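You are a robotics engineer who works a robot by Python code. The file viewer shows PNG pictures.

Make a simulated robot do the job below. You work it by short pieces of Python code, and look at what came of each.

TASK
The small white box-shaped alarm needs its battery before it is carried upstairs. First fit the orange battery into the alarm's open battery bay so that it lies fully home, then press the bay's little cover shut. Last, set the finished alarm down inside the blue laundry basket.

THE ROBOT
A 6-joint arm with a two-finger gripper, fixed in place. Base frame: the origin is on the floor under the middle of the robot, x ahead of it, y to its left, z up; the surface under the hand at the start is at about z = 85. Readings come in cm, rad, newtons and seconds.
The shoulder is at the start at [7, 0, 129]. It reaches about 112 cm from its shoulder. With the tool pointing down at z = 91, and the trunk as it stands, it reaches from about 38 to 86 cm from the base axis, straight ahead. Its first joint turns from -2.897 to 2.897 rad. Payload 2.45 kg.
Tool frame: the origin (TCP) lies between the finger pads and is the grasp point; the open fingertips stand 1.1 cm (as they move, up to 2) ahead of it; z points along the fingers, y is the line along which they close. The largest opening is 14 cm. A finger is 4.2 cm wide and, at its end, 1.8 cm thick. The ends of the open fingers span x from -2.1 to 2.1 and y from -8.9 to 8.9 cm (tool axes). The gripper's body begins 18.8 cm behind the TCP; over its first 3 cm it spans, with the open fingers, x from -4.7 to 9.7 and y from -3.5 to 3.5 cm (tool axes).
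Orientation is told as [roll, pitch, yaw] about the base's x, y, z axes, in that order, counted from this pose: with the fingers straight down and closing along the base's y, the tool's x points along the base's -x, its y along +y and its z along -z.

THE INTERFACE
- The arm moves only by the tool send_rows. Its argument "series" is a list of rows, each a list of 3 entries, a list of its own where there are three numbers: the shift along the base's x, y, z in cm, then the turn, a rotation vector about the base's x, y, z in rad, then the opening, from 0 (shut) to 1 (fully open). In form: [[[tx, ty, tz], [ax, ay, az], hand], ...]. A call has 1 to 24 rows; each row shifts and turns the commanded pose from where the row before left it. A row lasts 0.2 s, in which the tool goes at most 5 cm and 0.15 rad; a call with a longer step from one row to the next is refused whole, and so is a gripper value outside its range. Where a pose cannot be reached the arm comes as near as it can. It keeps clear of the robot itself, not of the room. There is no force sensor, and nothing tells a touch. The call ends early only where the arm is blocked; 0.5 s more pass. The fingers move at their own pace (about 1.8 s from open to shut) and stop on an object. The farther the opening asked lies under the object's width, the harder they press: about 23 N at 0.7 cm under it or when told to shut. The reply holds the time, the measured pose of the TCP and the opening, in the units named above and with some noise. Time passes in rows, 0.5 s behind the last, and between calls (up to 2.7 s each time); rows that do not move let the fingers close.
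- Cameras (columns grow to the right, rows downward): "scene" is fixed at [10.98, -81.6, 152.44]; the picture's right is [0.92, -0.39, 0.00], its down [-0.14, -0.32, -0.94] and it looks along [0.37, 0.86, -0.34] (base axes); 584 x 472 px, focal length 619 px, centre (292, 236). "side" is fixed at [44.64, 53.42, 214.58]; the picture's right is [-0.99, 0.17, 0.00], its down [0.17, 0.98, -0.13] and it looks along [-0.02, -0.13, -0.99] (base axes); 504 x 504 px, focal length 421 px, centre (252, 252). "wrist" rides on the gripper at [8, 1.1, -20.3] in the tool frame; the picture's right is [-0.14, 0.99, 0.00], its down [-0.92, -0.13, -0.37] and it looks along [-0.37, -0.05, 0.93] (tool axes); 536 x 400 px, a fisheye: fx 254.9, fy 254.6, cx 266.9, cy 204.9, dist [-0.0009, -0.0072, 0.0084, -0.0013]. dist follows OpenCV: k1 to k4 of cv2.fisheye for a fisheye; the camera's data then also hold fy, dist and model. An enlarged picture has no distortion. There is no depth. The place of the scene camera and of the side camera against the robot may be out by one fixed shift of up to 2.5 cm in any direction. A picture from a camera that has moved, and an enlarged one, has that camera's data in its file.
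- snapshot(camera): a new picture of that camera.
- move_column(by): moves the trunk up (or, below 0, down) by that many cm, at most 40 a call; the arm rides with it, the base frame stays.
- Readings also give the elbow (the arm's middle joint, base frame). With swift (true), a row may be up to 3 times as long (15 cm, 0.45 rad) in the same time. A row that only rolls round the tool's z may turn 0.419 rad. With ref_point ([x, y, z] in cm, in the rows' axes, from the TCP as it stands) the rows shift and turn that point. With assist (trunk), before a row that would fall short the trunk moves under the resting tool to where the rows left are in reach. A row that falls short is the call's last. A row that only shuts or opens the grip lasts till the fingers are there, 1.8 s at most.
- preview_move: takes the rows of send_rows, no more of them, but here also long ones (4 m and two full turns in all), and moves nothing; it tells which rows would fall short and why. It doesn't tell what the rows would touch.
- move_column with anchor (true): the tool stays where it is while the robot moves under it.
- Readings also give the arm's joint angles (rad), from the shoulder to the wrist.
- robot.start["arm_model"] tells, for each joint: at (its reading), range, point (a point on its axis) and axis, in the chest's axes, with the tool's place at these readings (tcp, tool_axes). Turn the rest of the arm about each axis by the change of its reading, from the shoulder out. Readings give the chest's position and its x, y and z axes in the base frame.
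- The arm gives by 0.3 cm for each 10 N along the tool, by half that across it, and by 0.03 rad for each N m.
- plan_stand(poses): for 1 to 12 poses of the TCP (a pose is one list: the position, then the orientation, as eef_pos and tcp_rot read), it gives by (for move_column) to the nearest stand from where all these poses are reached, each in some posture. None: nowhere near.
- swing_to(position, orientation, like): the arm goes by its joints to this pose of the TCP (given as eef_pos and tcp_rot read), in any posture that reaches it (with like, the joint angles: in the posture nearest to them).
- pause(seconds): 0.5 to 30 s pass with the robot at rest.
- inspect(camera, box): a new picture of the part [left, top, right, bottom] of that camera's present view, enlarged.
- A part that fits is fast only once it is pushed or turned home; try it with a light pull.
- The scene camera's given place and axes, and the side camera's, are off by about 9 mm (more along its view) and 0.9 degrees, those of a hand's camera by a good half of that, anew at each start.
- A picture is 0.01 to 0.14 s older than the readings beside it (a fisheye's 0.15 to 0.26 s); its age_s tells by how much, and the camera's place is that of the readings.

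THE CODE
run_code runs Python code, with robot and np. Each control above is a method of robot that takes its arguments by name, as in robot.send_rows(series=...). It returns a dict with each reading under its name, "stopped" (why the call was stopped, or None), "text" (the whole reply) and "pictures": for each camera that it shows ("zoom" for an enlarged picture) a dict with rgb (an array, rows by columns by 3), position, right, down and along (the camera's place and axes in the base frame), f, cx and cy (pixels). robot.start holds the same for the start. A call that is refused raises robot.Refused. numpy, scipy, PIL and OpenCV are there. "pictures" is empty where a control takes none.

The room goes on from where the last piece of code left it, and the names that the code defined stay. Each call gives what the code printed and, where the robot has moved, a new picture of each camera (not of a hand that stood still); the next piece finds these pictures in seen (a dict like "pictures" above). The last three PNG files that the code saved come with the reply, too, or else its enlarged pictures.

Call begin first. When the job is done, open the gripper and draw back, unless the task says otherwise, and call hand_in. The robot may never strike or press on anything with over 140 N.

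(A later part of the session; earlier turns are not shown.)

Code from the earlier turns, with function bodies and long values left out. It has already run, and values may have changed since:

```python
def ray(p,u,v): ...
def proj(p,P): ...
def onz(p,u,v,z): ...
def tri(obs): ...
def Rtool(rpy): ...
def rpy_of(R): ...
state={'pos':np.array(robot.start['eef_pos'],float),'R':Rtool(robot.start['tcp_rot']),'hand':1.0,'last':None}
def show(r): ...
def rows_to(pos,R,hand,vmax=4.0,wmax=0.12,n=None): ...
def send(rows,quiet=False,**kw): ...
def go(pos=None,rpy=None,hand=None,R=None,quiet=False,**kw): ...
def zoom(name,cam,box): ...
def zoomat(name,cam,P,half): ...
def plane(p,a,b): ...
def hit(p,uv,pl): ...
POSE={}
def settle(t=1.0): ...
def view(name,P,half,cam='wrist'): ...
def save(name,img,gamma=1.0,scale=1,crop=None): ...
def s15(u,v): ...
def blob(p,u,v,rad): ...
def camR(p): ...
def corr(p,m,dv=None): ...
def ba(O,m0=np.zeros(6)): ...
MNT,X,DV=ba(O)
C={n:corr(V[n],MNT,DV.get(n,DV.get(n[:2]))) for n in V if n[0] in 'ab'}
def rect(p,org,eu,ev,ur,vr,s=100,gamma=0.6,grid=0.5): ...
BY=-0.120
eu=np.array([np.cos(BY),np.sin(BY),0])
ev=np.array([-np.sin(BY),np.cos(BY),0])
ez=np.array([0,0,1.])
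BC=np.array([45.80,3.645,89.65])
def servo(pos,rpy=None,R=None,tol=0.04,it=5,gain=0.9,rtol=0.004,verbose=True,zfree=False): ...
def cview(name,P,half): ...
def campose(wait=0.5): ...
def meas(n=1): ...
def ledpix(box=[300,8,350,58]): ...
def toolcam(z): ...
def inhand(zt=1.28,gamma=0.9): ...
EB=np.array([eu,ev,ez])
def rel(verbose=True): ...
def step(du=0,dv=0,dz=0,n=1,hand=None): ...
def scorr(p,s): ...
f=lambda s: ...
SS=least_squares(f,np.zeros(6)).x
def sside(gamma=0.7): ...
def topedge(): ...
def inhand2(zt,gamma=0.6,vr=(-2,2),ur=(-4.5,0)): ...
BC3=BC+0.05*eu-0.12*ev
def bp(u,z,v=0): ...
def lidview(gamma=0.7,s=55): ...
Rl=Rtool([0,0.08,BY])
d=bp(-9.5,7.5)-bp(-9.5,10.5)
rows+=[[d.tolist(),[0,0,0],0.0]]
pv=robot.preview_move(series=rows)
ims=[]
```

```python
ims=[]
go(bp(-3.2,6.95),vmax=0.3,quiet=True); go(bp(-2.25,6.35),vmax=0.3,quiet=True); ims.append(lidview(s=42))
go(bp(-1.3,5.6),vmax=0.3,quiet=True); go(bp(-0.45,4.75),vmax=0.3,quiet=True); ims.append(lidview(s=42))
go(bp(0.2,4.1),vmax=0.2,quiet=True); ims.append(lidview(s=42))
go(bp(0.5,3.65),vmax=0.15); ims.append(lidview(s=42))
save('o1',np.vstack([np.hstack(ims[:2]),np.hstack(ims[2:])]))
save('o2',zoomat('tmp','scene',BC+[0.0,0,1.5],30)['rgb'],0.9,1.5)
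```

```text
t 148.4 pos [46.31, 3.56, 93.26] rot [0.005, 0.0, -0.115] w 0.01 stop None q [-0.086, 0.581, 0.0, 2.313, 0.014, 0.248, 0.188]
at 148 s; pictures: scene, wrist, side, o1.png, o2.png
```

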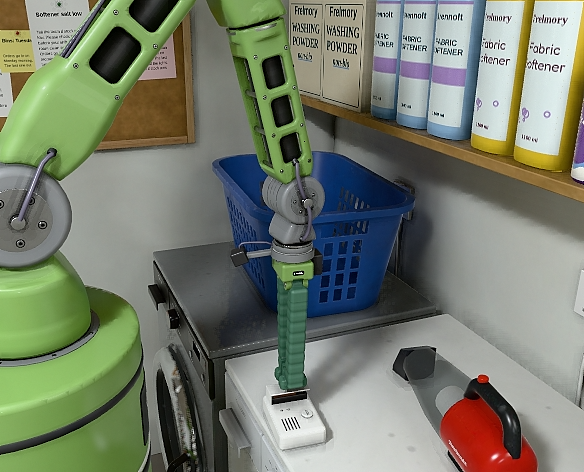

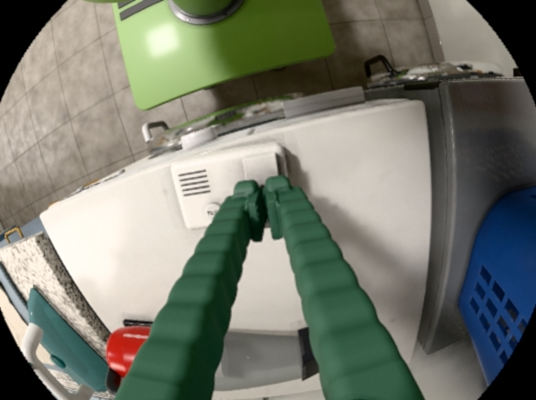

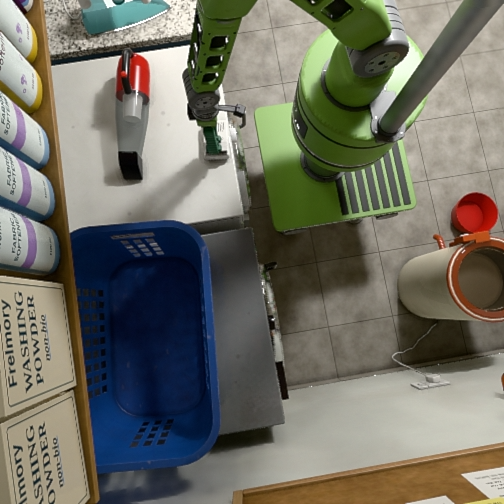

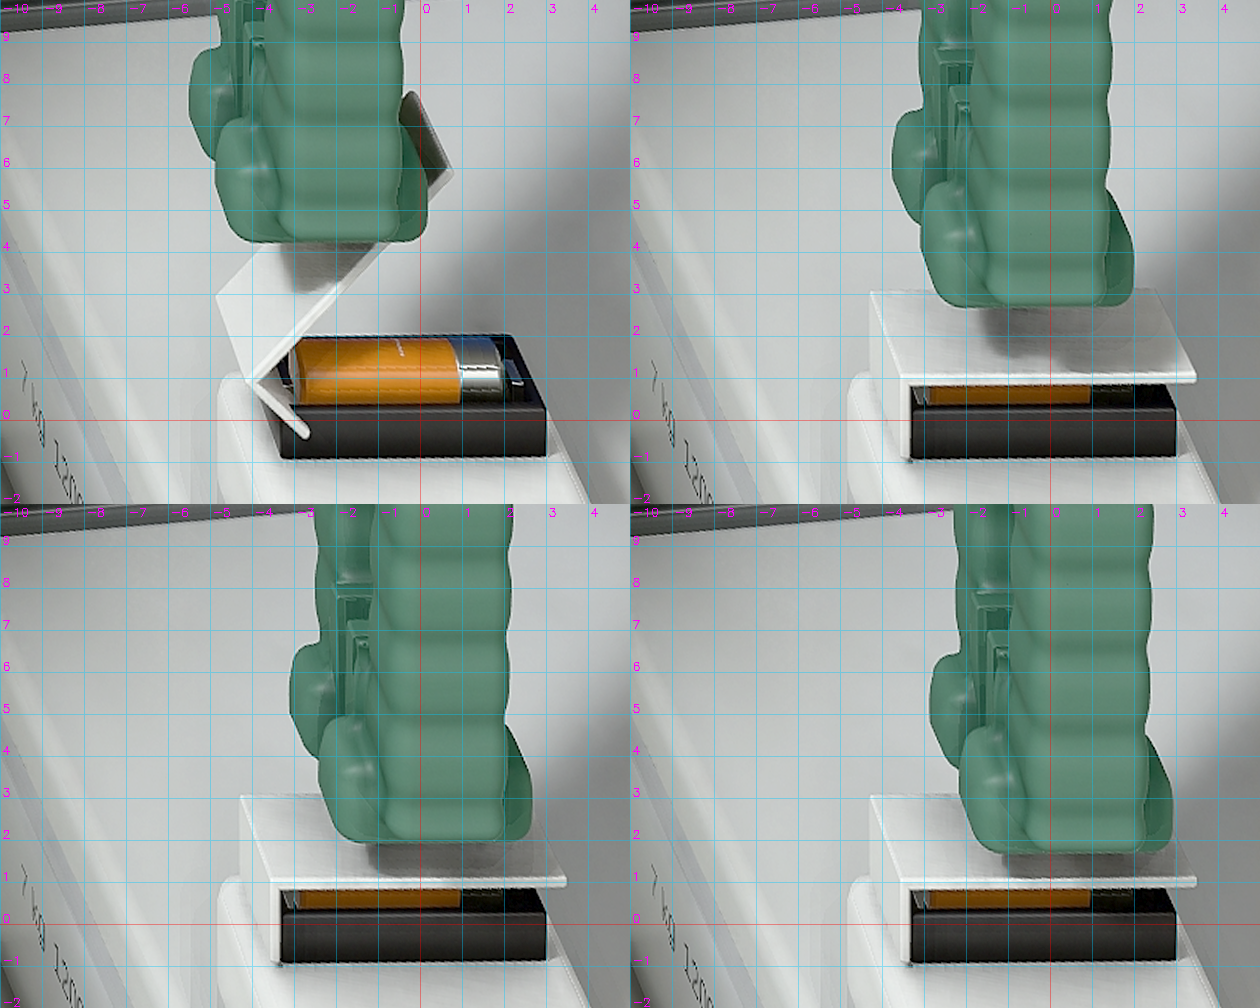

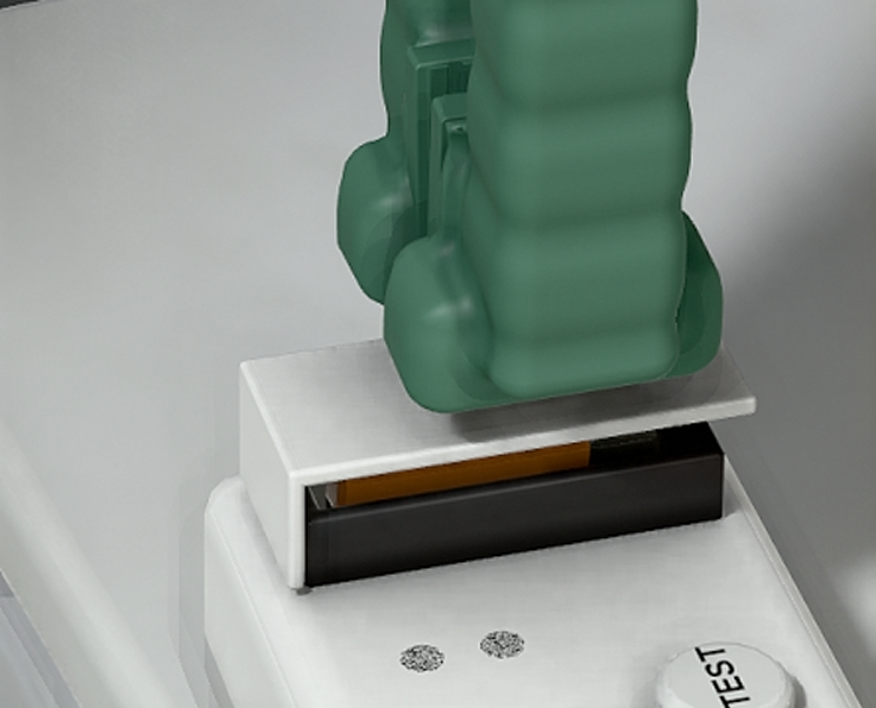

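```python
def lid2():
    z=robot.inspect(camera='scene',box=[258,362,318,422])['pictures']['zoom']
    return rect(scorr(z,SS),BC3-1.48*ev,eu,ez,(-4.5,4.2),(-1.3,2.2),s=72,gamma=1.0)
go(bp(1.2,3.4),vmax=0.3,quiet=True); ims=[lid2()]
for z in [3.0,2.75,2.5]:
    go(bp(1.2,z),vmax=0.12,quiet=True); p,R=meas(); print('cmd',z,'cam',EB@(p-BC3),'read',EB@(np.array(state['last']['eef_pos'])-BC3)); ims.append(lid2())
go(bp(1.2,4.0),vmax=0.4,quiet=True); ims.append(lid2())
go(bp(2.5,9.0),vmax=1.5,quiet=True); go(bp(3.5,10.0),hand=1.0,vmax=1.5,quiet=True); show(settle(2)); ims.append(lid2())
save('o1',np.vstack([np.hstack(ims[:2]),np.hstack(ims[2:4]),np.hstack(ims[4:])]))
save('o2',zoomat('tmp','scene',BC+[0.0,-3,0],45)['rgb'],1,1.5)
c=cview('j1',BC+[0,-3,0],55); save('o3',rect(c,[BC3[0],BC3[1],88.3],eu,ev,(-6,6),(-10.5,4),s=60,gamma=1.3,grid=1))
```

```text
cmd 3.0 cam [1.195 0.08  3.144] read [1.3   0.036 2.89 ]
cmd 2.75 cam [1.221 0.124 2.852] read [ 1.199 -0.047  2.93 ]
cmd 2.5 cam [1.23  0.122 2.835] read [ 1.199 -0.047  2.91 ]
t 158.8 pos [49.27, 3.02, 99.49] rot [0.005, 0.002, -0.115] w 13.96 stop None q [-0.068, 0.464, 0.0, 2.227, 0.009, 0.45, 0.176]
at 159 s; pictures: scene, wrist, side, o1.png, o2.png, o3.png
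```

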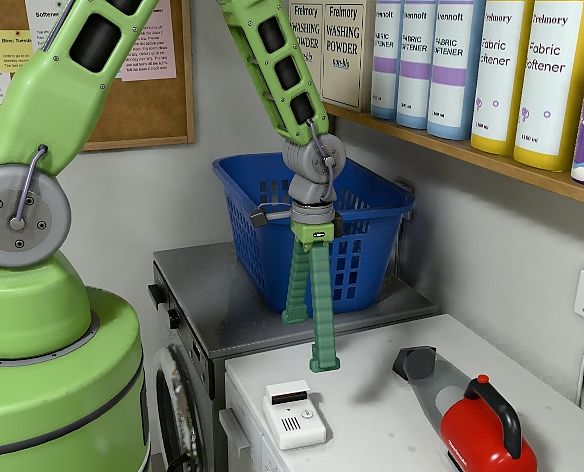

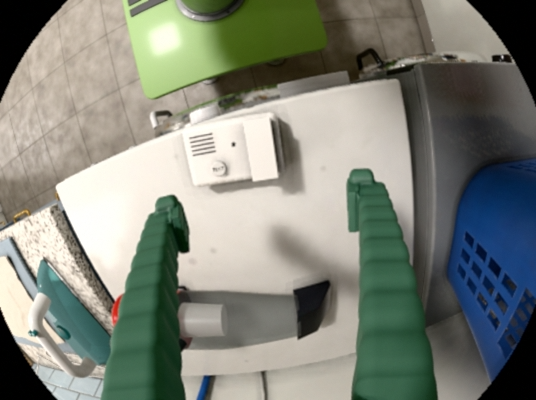

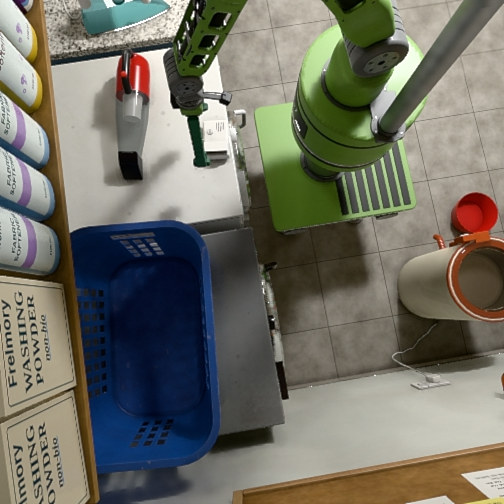

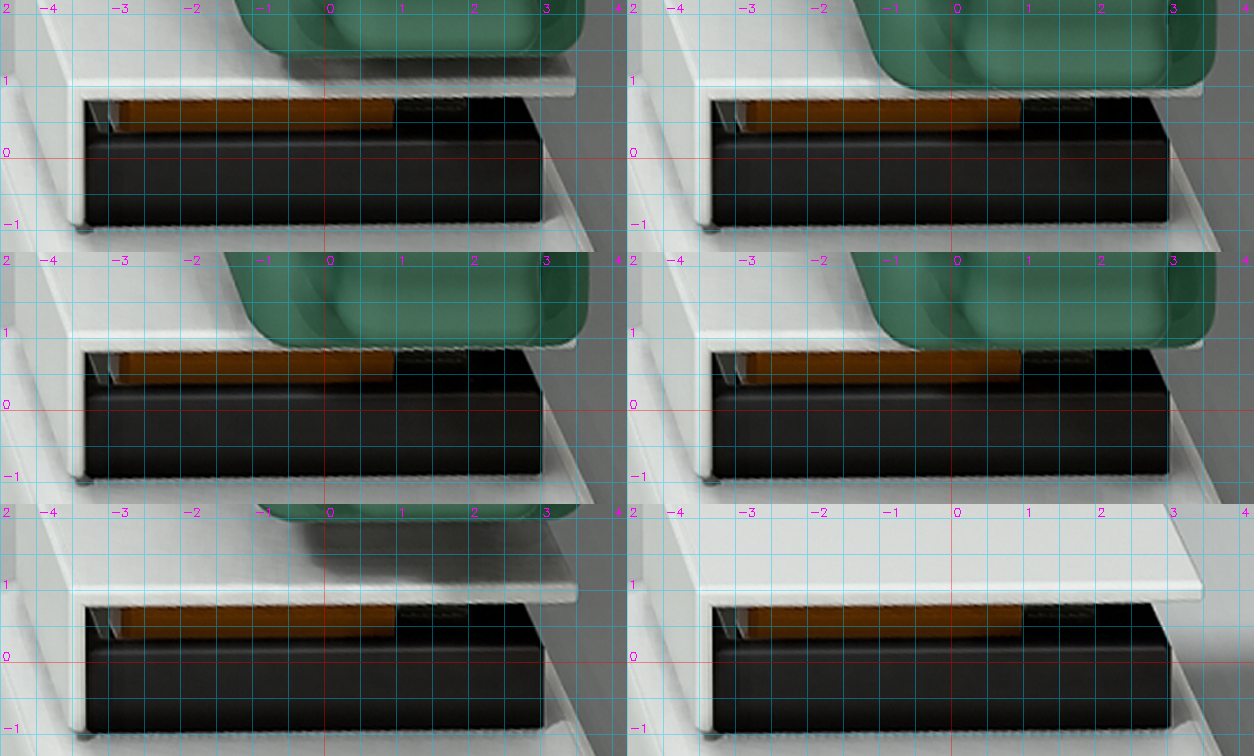

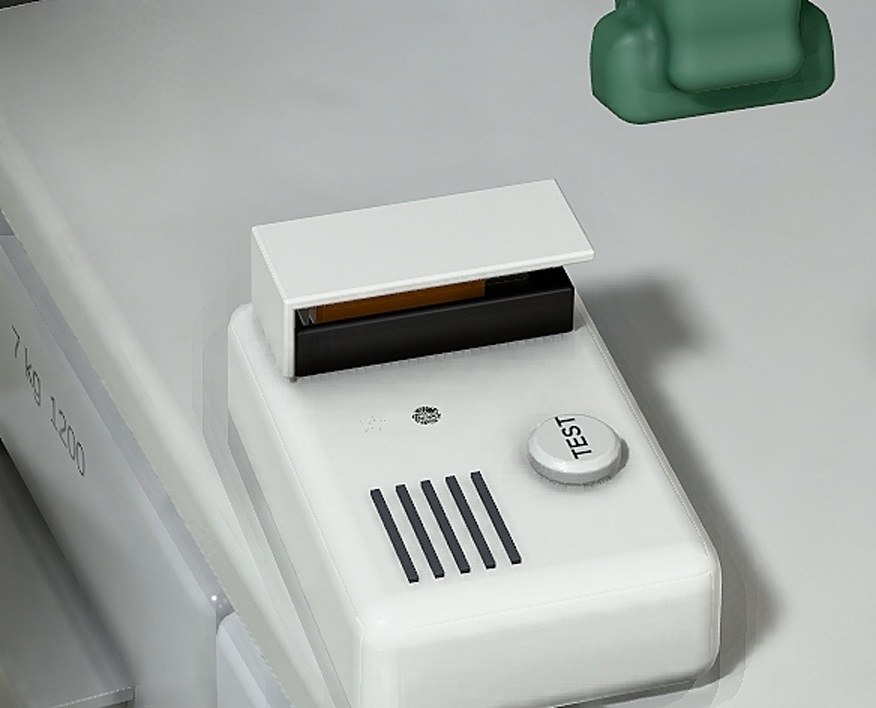

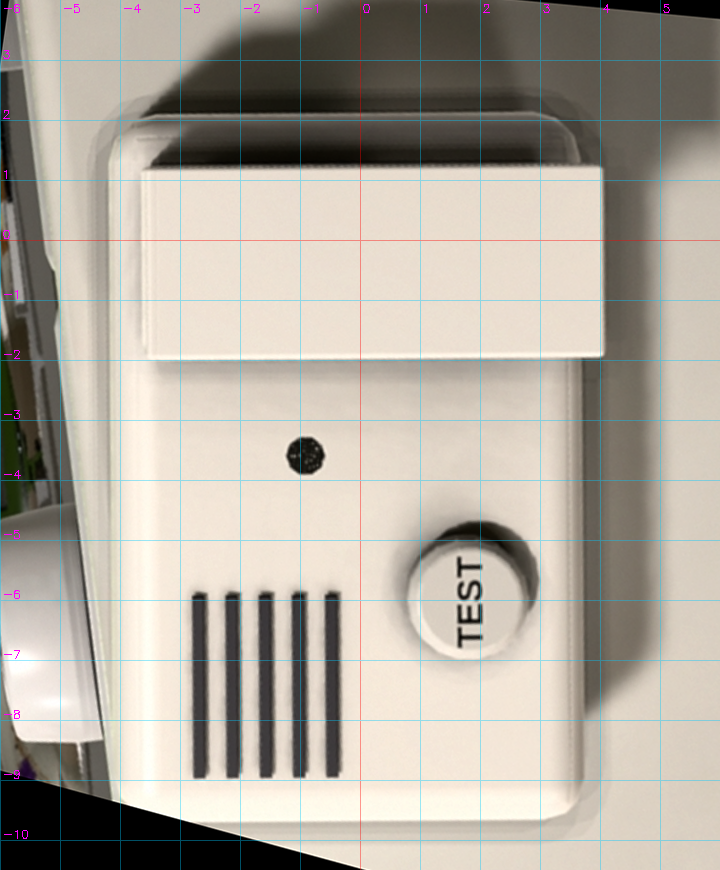

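```python
go([52,3,121],[0,0,0],quiet=True)
print(robot.preview_move(series=rows_to([64,56,121],Rtool([0,0,0]),1.0,n=3))['text'])
go([62,40,121],quiet=True); show(settle(1.0))
def fullview(name,box):
    z=zoom(name,'wrist',box); C[name]=corr(z,MNT); return C[name]
k1=fullview('k1',[170,60,450,340])
go([64,56,121],quiet=True); show(settle(1.0))
k2=fullview('k2',[110,50,400,340])
save('o1',k1['rgb'],0.6,1.6); save('o2',k2['rgb'],0.6,1.6)
```

```text
would fall short: row 3 (row 3: the arm is stretched; short by 3.8 cm and 0.0 rad; no clear posture reaches the last pose from here; it does with the tool turned by [0.524, 0.0, 0.0] rad about the base axes; with assist the robot looks for a place from which the rows are in reach)
t 164.0 pos [61.75, 39.69, 120.98] rot [-0.003, 0.003, 0.003] w 13.96 stop None q [-0.627, 0.693, 0.0, 1.127, 0.002, 1.325, 0.625]
t 166.3 pos [63.13, 52.28, 120.89] rot [-0.003, 0.003, 0.003] w 13.96 stop None q [-0.749, 1.185, 0.0, 0.182, 0.002, 1.778, 0.745]
at 166 s; pictures: scene, wrist, side, o1.png, o2.png
```

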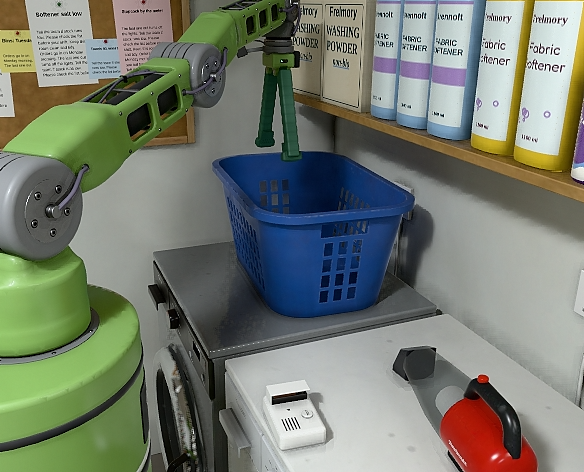

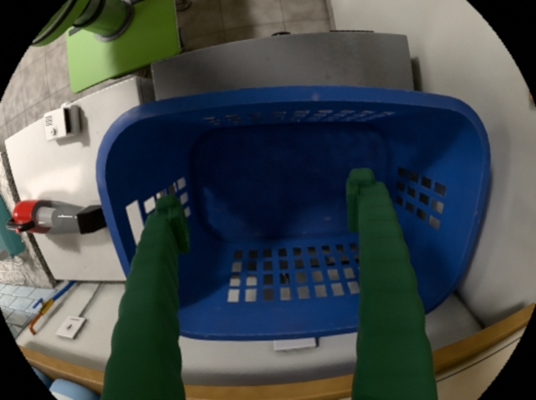

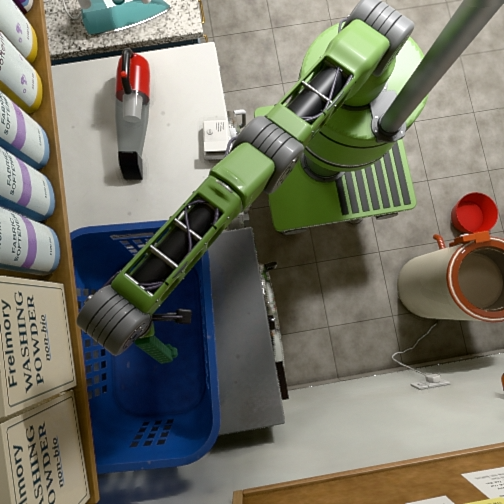

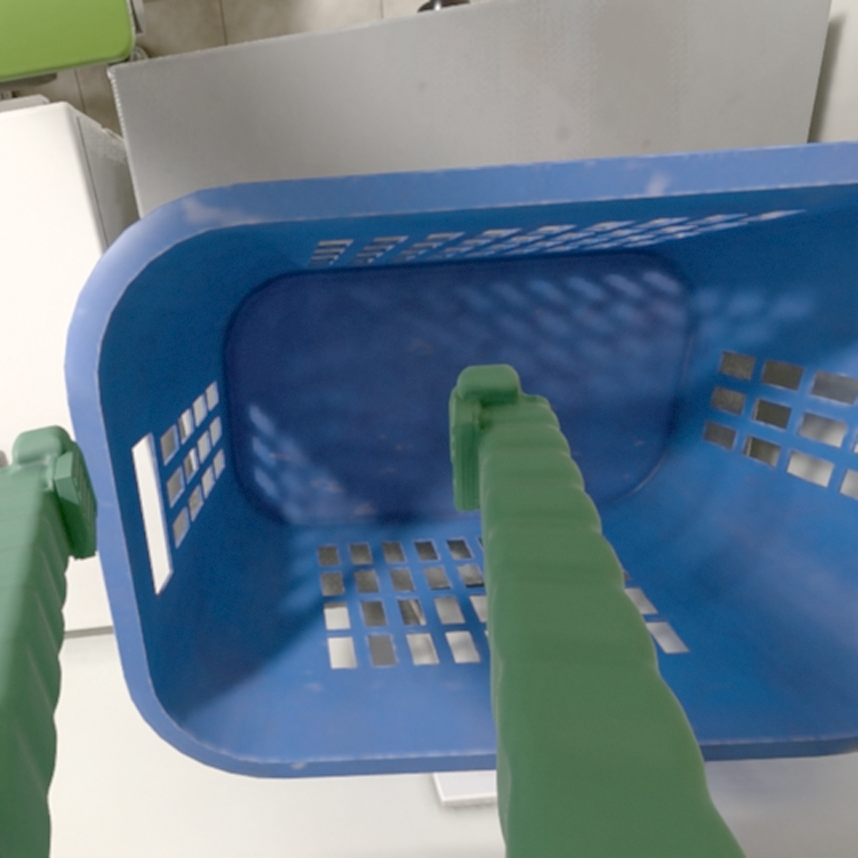

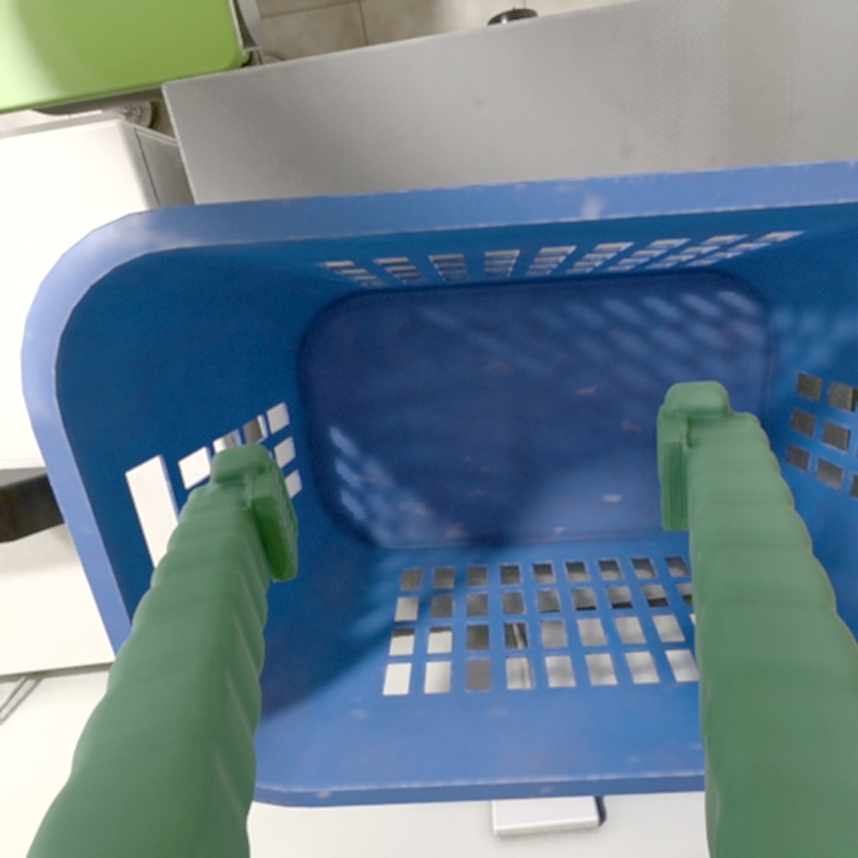

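```python
def s16(u,v): return ((u+0.5)/1.6-0.5,(v+0.5)/1.6-0.5)
for nm,a,b in [('floor1',(367,509),(418,509)),('floor2',(403,446),(488,470)),('floor3',(420,346),(495,367)),('rim1',(657,186),(592,208)),('rim2',(297,765),(322,794)),('hole',(330,669),(383,695)),('hole2',(722,351),(799,372))]:
    print(nm,tri([(k1,*s16(*a)),(k2,*s16(*b))]))
print('floor outline',[onz(k1,*s16(*p),86.0)[:2].round(1) for p in [(300,270),(228,340),(240,480),(300,525),(620,500),(680,420),(685,290),(630,252)]])
print('rim inner',[onz(k1,*s16(*p),112.0)[:2].round(1) for p in [(230,228),(130,285),(100,370),(150,680),(200,745),(280,763),(800,742),(850,185)]])
state['pos']=np.array(state['last']['eef_pos'],float); state['R']=Rtool([0,0,0])
r=go([60,42,121],vmax=2); print(state['pos'])
```

```text
floor1 (array([74.813, 45.976, 99.955]), [0.9, 0.9])
floor2 (array([76.655, 51.774, 86.012]), [0.16, 0.16])
floor3 (array([66.056, 53.842, 86.737]), [0.07, 0.07])
rim1 (array([ 54.361,  59.063, 111.975]), [0.02, 0.02])
rim2 (array([ 89.286,  37.817, 111.808]), [0.08, 0.08])
hole (array([ 88.539,  41.066, 103.678]), [0.05, 0.05])
hole2 (array([70.24 , 81.893, 88.067]), [0.03, 0.03])
floor outline [array([57.4, 43.2]), array([62.9, 35.4]), array([78. , 34.1]), array([84.3, 39.9]), array([86.2, 74.9]), array([77.6, 80.3]), array([64.4, 79.1]), array([60.1, 73.7])]
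rim inner [array([53.3, 39.1]), array([55.2, 33.8]), array([59.2, 31.2]), array([79.9, 29.2]), array([86.1, 31.4]), array([88.6, 36.7]), array([91.6, 72.7]), array([55.6, 67.9])]
t 168.2 pos [60.29, 41.61, 120.96] rot [0.002, 0.002, 0.002] w 13.96 stop None q [-0.663, 0.686, 0.0, 1.14, 0.003, 1.316, 0.66]
[ 60.  42. 121.]
at 168 s; pictures: scene, wrist, side
```

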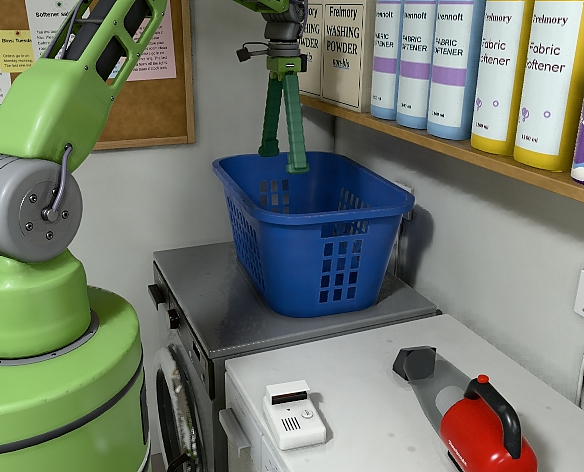

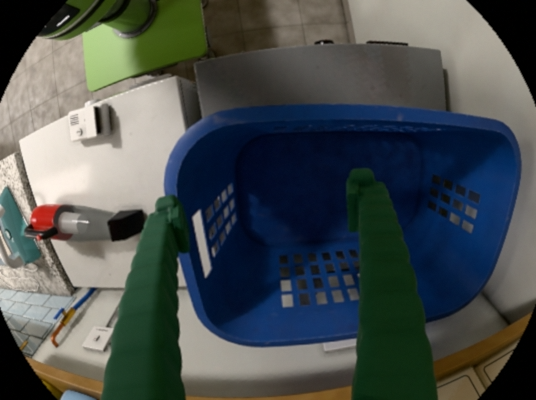

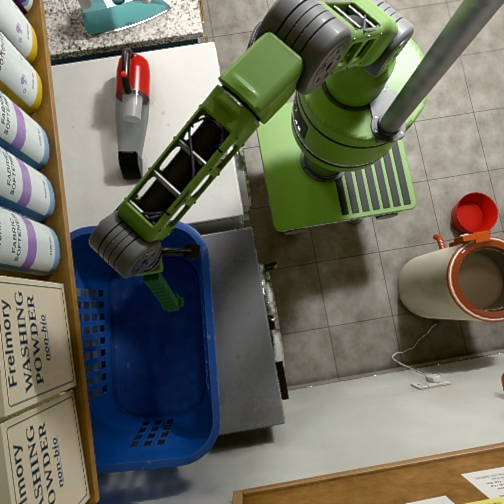

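```python
sp=seen['side']; wc=np.array([60.29,41.61,153.0]); uv=proj(sp,wc); print('wrist centre px',uv,'housing extreme',onz(sp,90,240,153),onz(sp,110,266,153))
AC=BC3-0.15*eu-3.65*ev; AY=BY-np.pi/2
go([50,10,121],[0,0,-0.9],quiet=True)
go([AC[0]+1,AC[1],106],[0,0,AY],hand=11.5/14,quiet=True)
go([AC[0],AC[1],95],vmax=2,quiet=True)
p,R=meas(); e=np.array([AC[0],AC[1],95])-0.5*(p+np.array(state['last']['eef_pos'])); print('err',e,rpy_of(R))
send([[e.tolist(),[0,0,0],state['hand']]],quiet=True); state['pos']=np.array([AC[0],AC[1],95.]); show(settle(0.5))
c=cview('m1',[AC[0],AC[1],88.3],80); print(POSE['m1'])
save('o1',rect(c,[AC[0],AC[1],88.0],eu,ev,(-8,8),(-7,7),s=55,gamma=1.3,grid=1))
```

```text
wrist centre px [134.189 247.68 ] housing extreme [ 66.592  39.373 153.   ] [ 64.146  43.713 153.   ]
err [-0.248  0.178 -0.208] [-0.001  0.002 -1.692]
t 175.3 pos [45.27, -0.17, 94.83] rot [-0.002, 0.001, -1.69] w 11.51 stop None q [0.007, 0.531, 0.0, 2.349, 0.01, 0.262, 1.674]
(array([45.271, -0.202, 94.922]), array([-0.001,  0.001, -1.691]))
at 175 s; pictures: scene, wrist, side, o1.png
```

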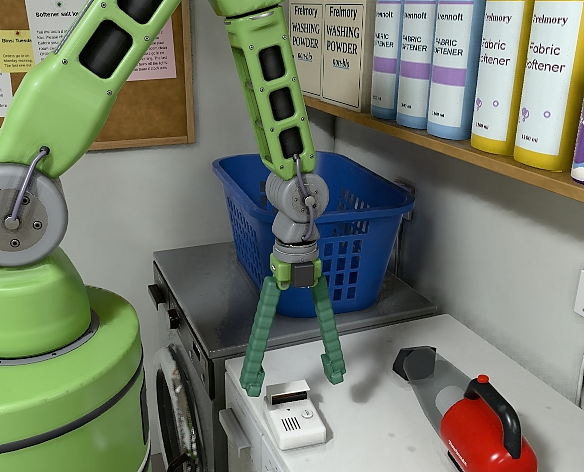

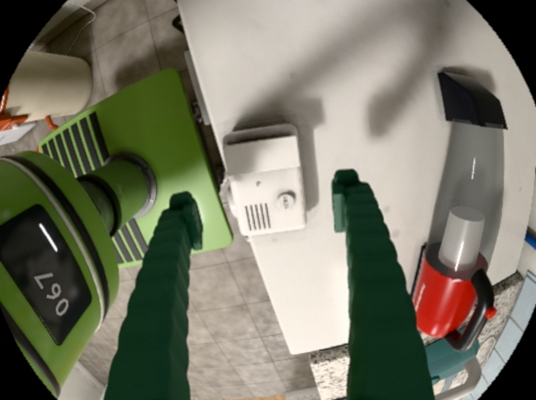

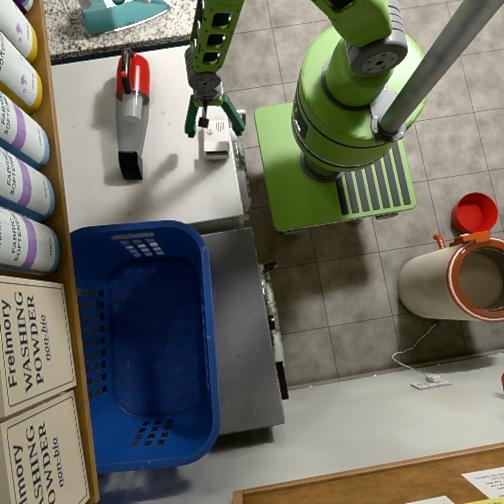

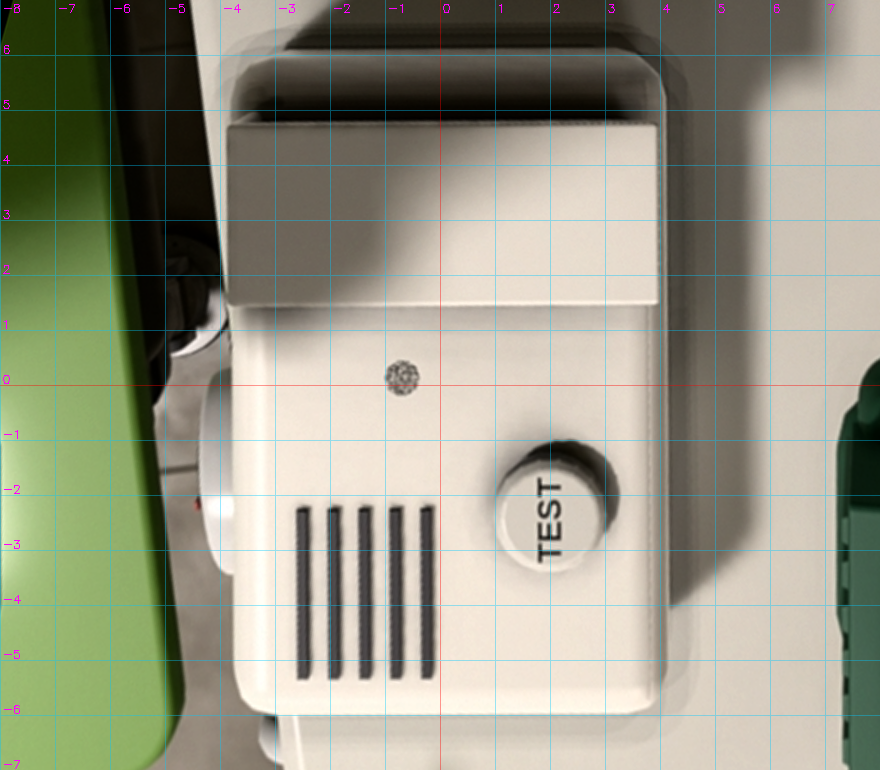

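```python
AC=AC+0.13*eu
go([AC[0],AC[1],87.5],vmax=1.0)
go(hand=8.6/14,n=1,quiet=True)
go(hand=7.1/14,n=1); show(settle(1.0))
save('o1',zoomat('tmp','scene',[AC[0],AC[1],88.5],48)['rgb'],0.9,1.5)
ref=zoom('tmp','wrist',[190,115,340,265])['rgb']; save('o2',ref,1,1.3)
```

```text
t 177.4 pos [45.24, -0.23, 87.36] rot [-0.002, 0.001, -1.69] w 11.51 stop None q [0.007, 0.737, 0.0, 2.314, 0.026, 0.093, 1.656]
t 179.3 pos [45.24, -0.23, 87.36] rot [-0.002, 0.001, -1.69] w 8.25 stop None q [0.007, 0.737, 0.0, 2.314, 0.024, 0.093, 1.658]
t 180.3 pos [45.24, -0.23, 87.36] rot [-0.002, 0.001, -1.69] w 8.25 stop None q [0.007, 0.737, 0.0, 2.314, 0.024, 0.093, 1.658]
at 180 s; pictures: scene, wrist, side, o1.png, o2.png
```

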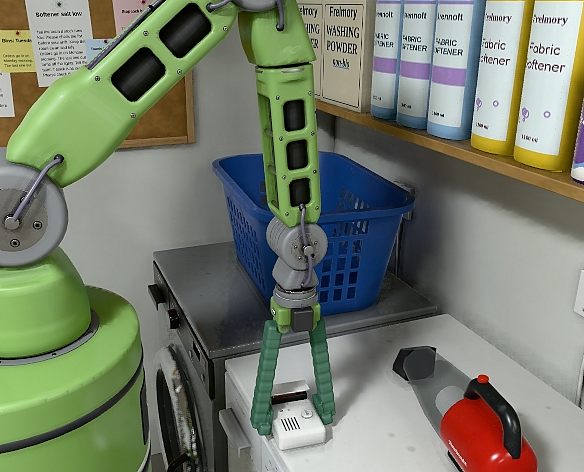

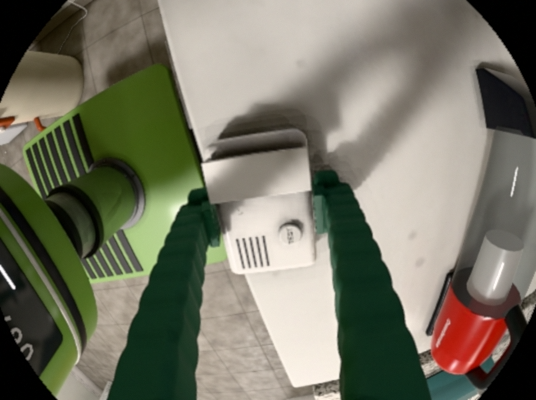

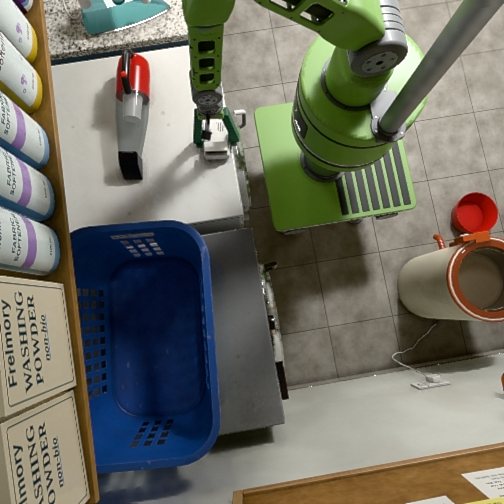

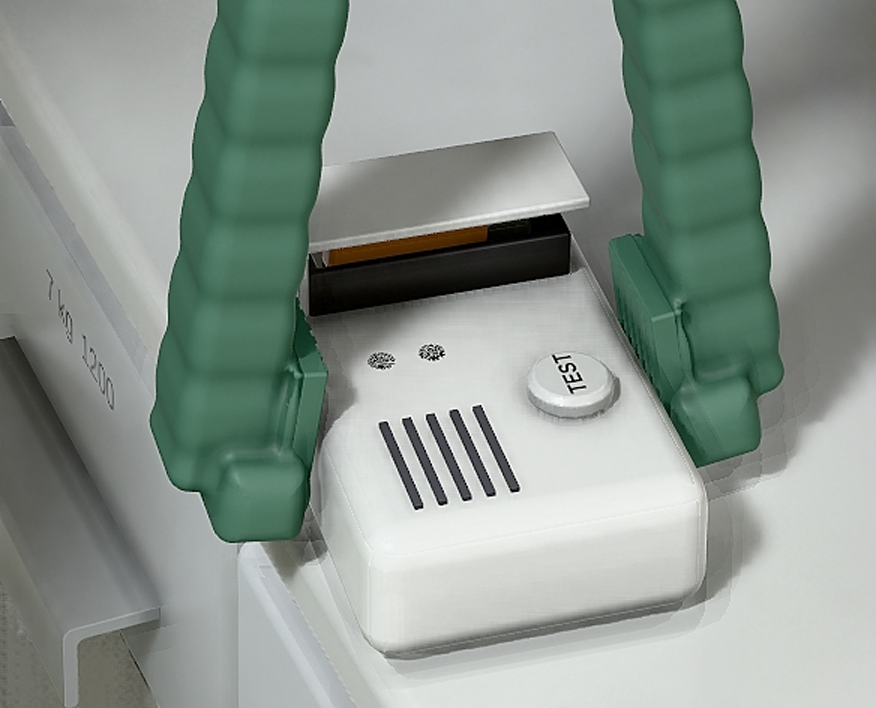

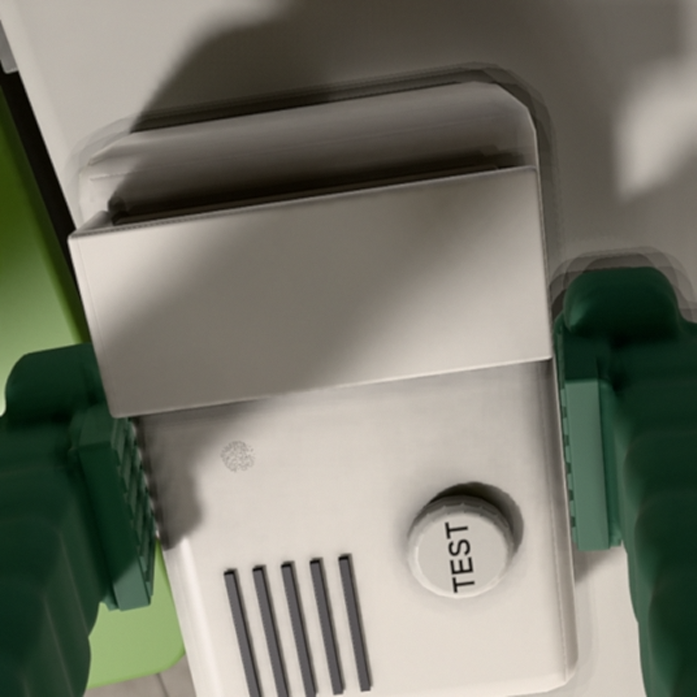

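```python
def handimg(): return robot.inspect(camera='wrist',box=[185,120,345,280])['pictures']['zoom']['rgb']
a=handimg()
go([AC[0],AC[1],88.7],vmax=0.3); b=handimg(); show(settle(3)); c_=handimg()
save('o2',np.hstack([a,c_]))
save('o1',zoomat('tmp','scene',[AC[0],AC[1],88.5],48)['rgb'],0.9,1.5)
```

```text
t 181.8 pos [45.54, -0.14, 88.58] rot [-0.002, 0.001, -1.69] w 8.25 stop None q [0.007, 0.703, 0.0, 2.318, 0.017, 0.12, 1.667]
t 184.8 pos [45.53, -0.15, 88.58] rot [-0.002, 0.001, -1.69] w 8.25 stop None q [0.007, 0.703, 0.0, 2.318, 0.017, 0.122, 1.667]
at 185 s; pictures: scene, wrist, side, o2.png, o1.png
```

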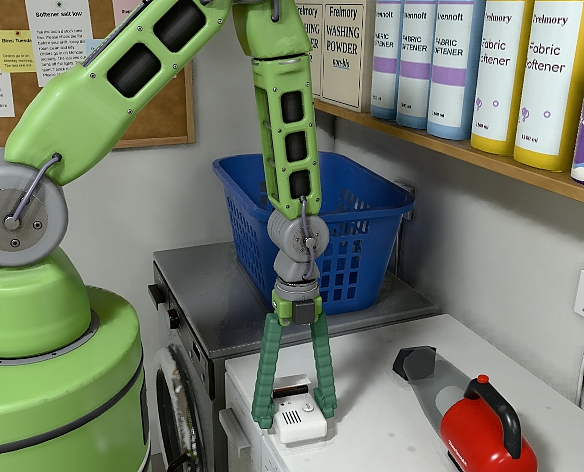

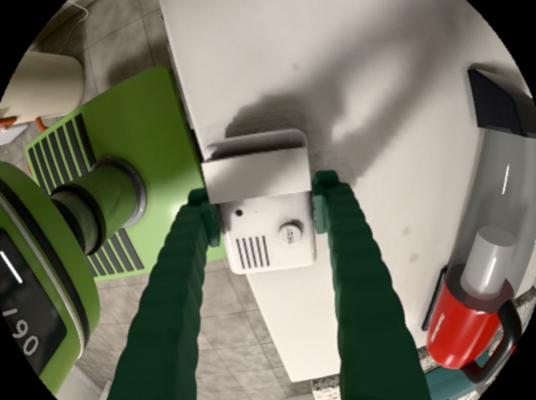

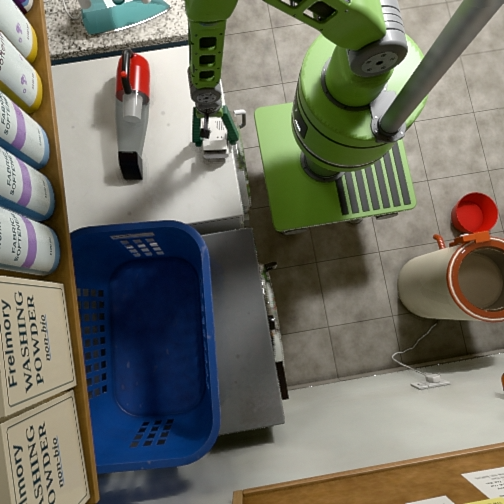

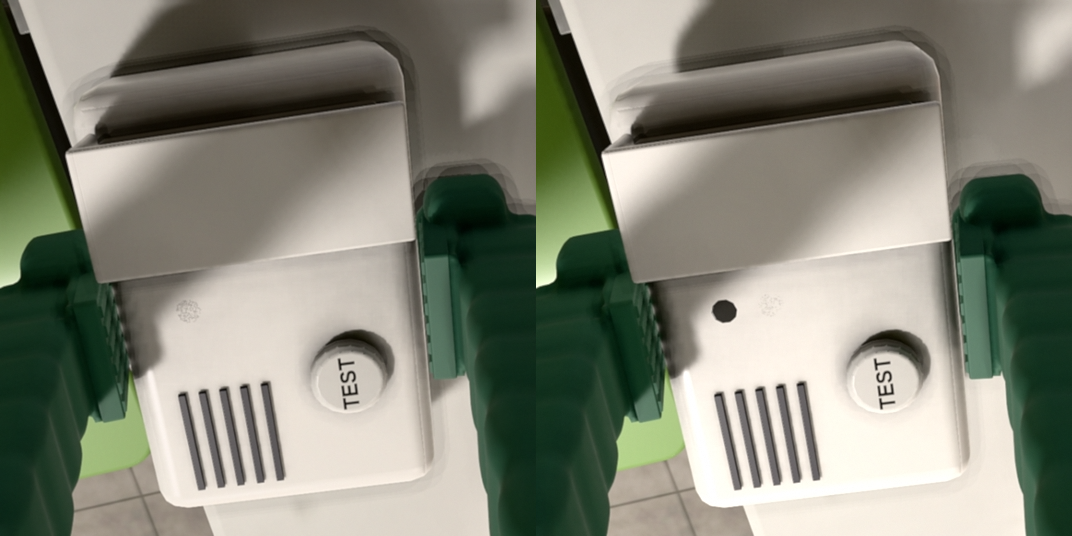

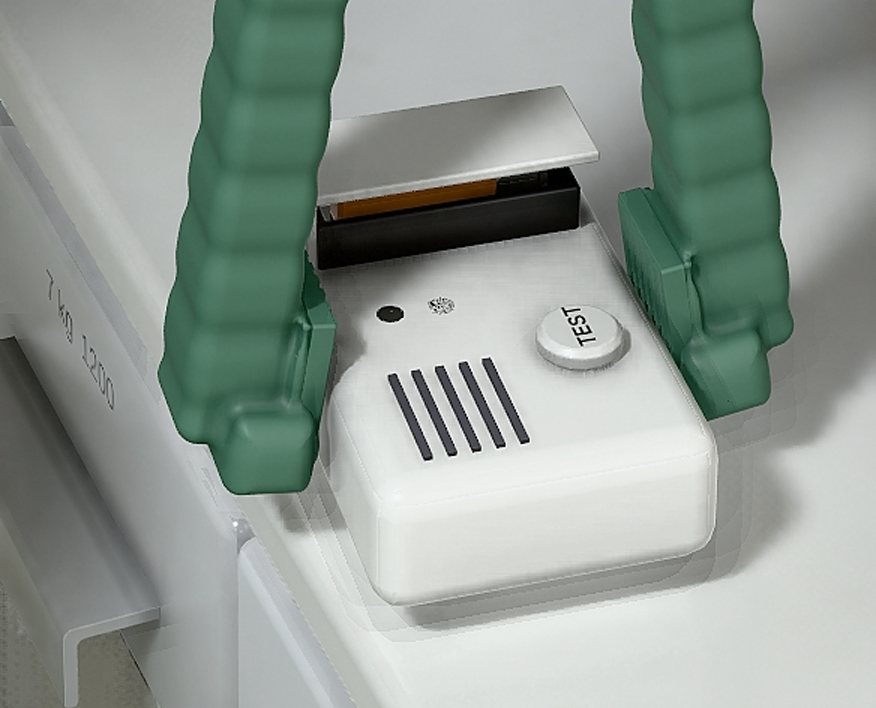

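```python
def smooth(pos,n):
    d=np.array(pos,float)-state['pos']; s=np.linspace(0,1,n+1); s=3*s**2-2*s**3
    return [[(d*ds).tolist(),[0,0,0],state['hand']] for ds in np.diff(s)]
W=[[54,2,119],[65,44,119],[65,44,107],[67.8,46.8,96],[67.8,46.8,87.3]]
p=state['pos']; rows=[]
for w in W:
    d=(np.array(w)-p)/3; rows+=[[d.tolist(),[0,0,0],state['hand']]]*3; p=np.array(w,float)
pv=robot.preview_move(series=rows); print(pv['text'])
if 'every row is in reach' in pv['text']:
    send(smooth(W[0],22)); send(smooth(W[1],24))
    save('o2',np.hstack([a,handimg()]))
```

```text
every row is in reach
t 189.4 pos [54.02, 2.11, 118.88] rot [-0.002, 0.001, -1.69] w 8.25 stop None q [-0.04, 0.22, 0.0, 1.943, 0.002, 0.983, 1.73]
t 194.7 pos [65.14, 43.72, 118.88] rot [-0.002, 0.001, -1.69] w 8.25 stop None q [-0.646, 0.864, 0.0, 0.866, 0.002, 1.41, 2.335]
at 195 s; pictures: scene, wrist, side, o2.png
```

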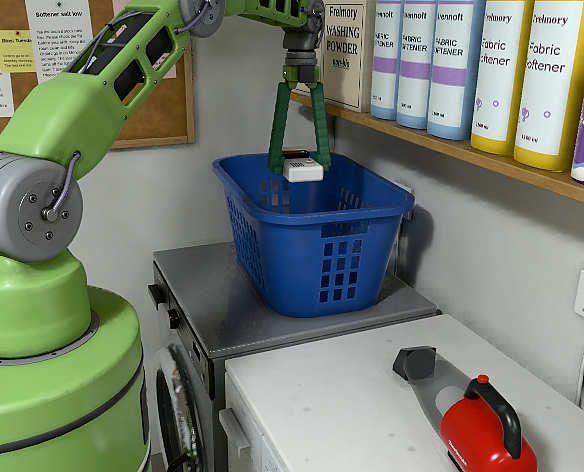

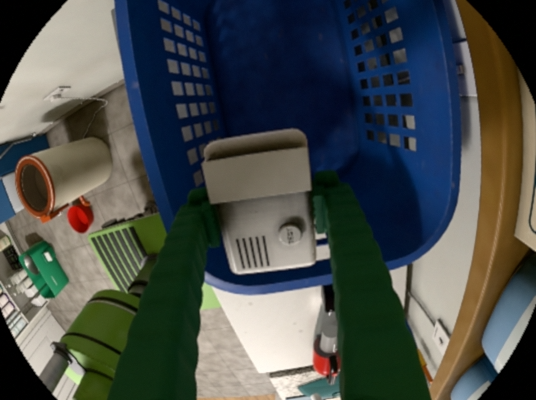

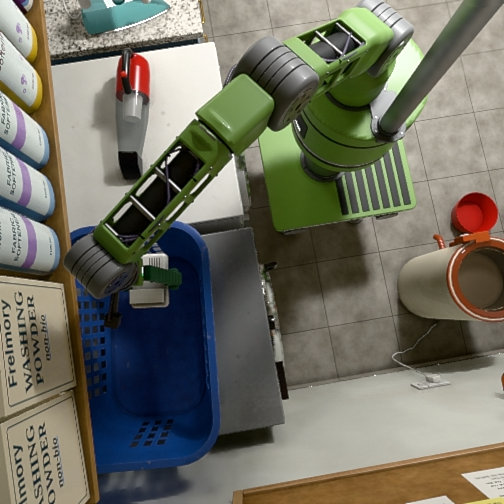

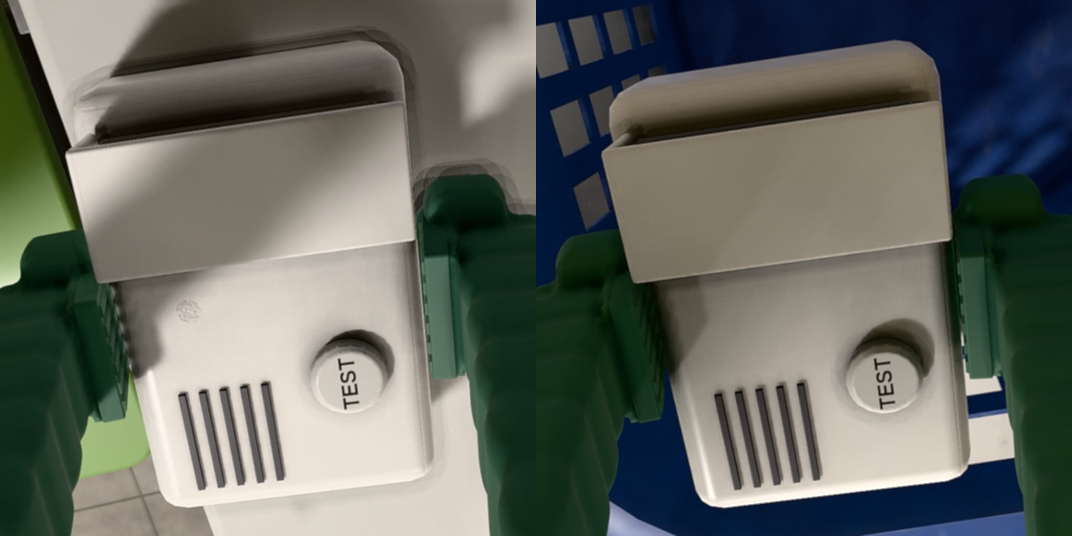

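```python
save('o1',zoomat('tmp','scene',[66,44,119],30)['rgb'],0.7,1.5)
send(smooth(W[2],10),quiet=True); send(smooth(W[3],12)); 
k3=fullview('k3',[150,20,430,300]); 
send(smooth([67.8,46.8,91.5],8)); settle(0.5)
k4=fullview('k4',[150,20,430,300])
save('o2',k3['rgb'],0.6,1.6); save('o3',k4['rgb'],0.6,1.6)
```

```text
t 199.9 pos [68.02, 46.73, 95.84] rot [-0.002, 0.001, -1.69] w 8.25 stop None q [-0.653, 1.203, 0.0, 0.803, 0.002, 1.136, 2.342]
t 201.7 pos [68.11, 46.64, 91.48] rot [-0.002, 0.001, -1.69] w 8.25 stop None q [-0.651, 1.269, 0.0, 0.784, 0.002, 1.089, 2.34]
at 202 s; pictures: scene, wrist, side, o1.png, o2.png, o3.png
```

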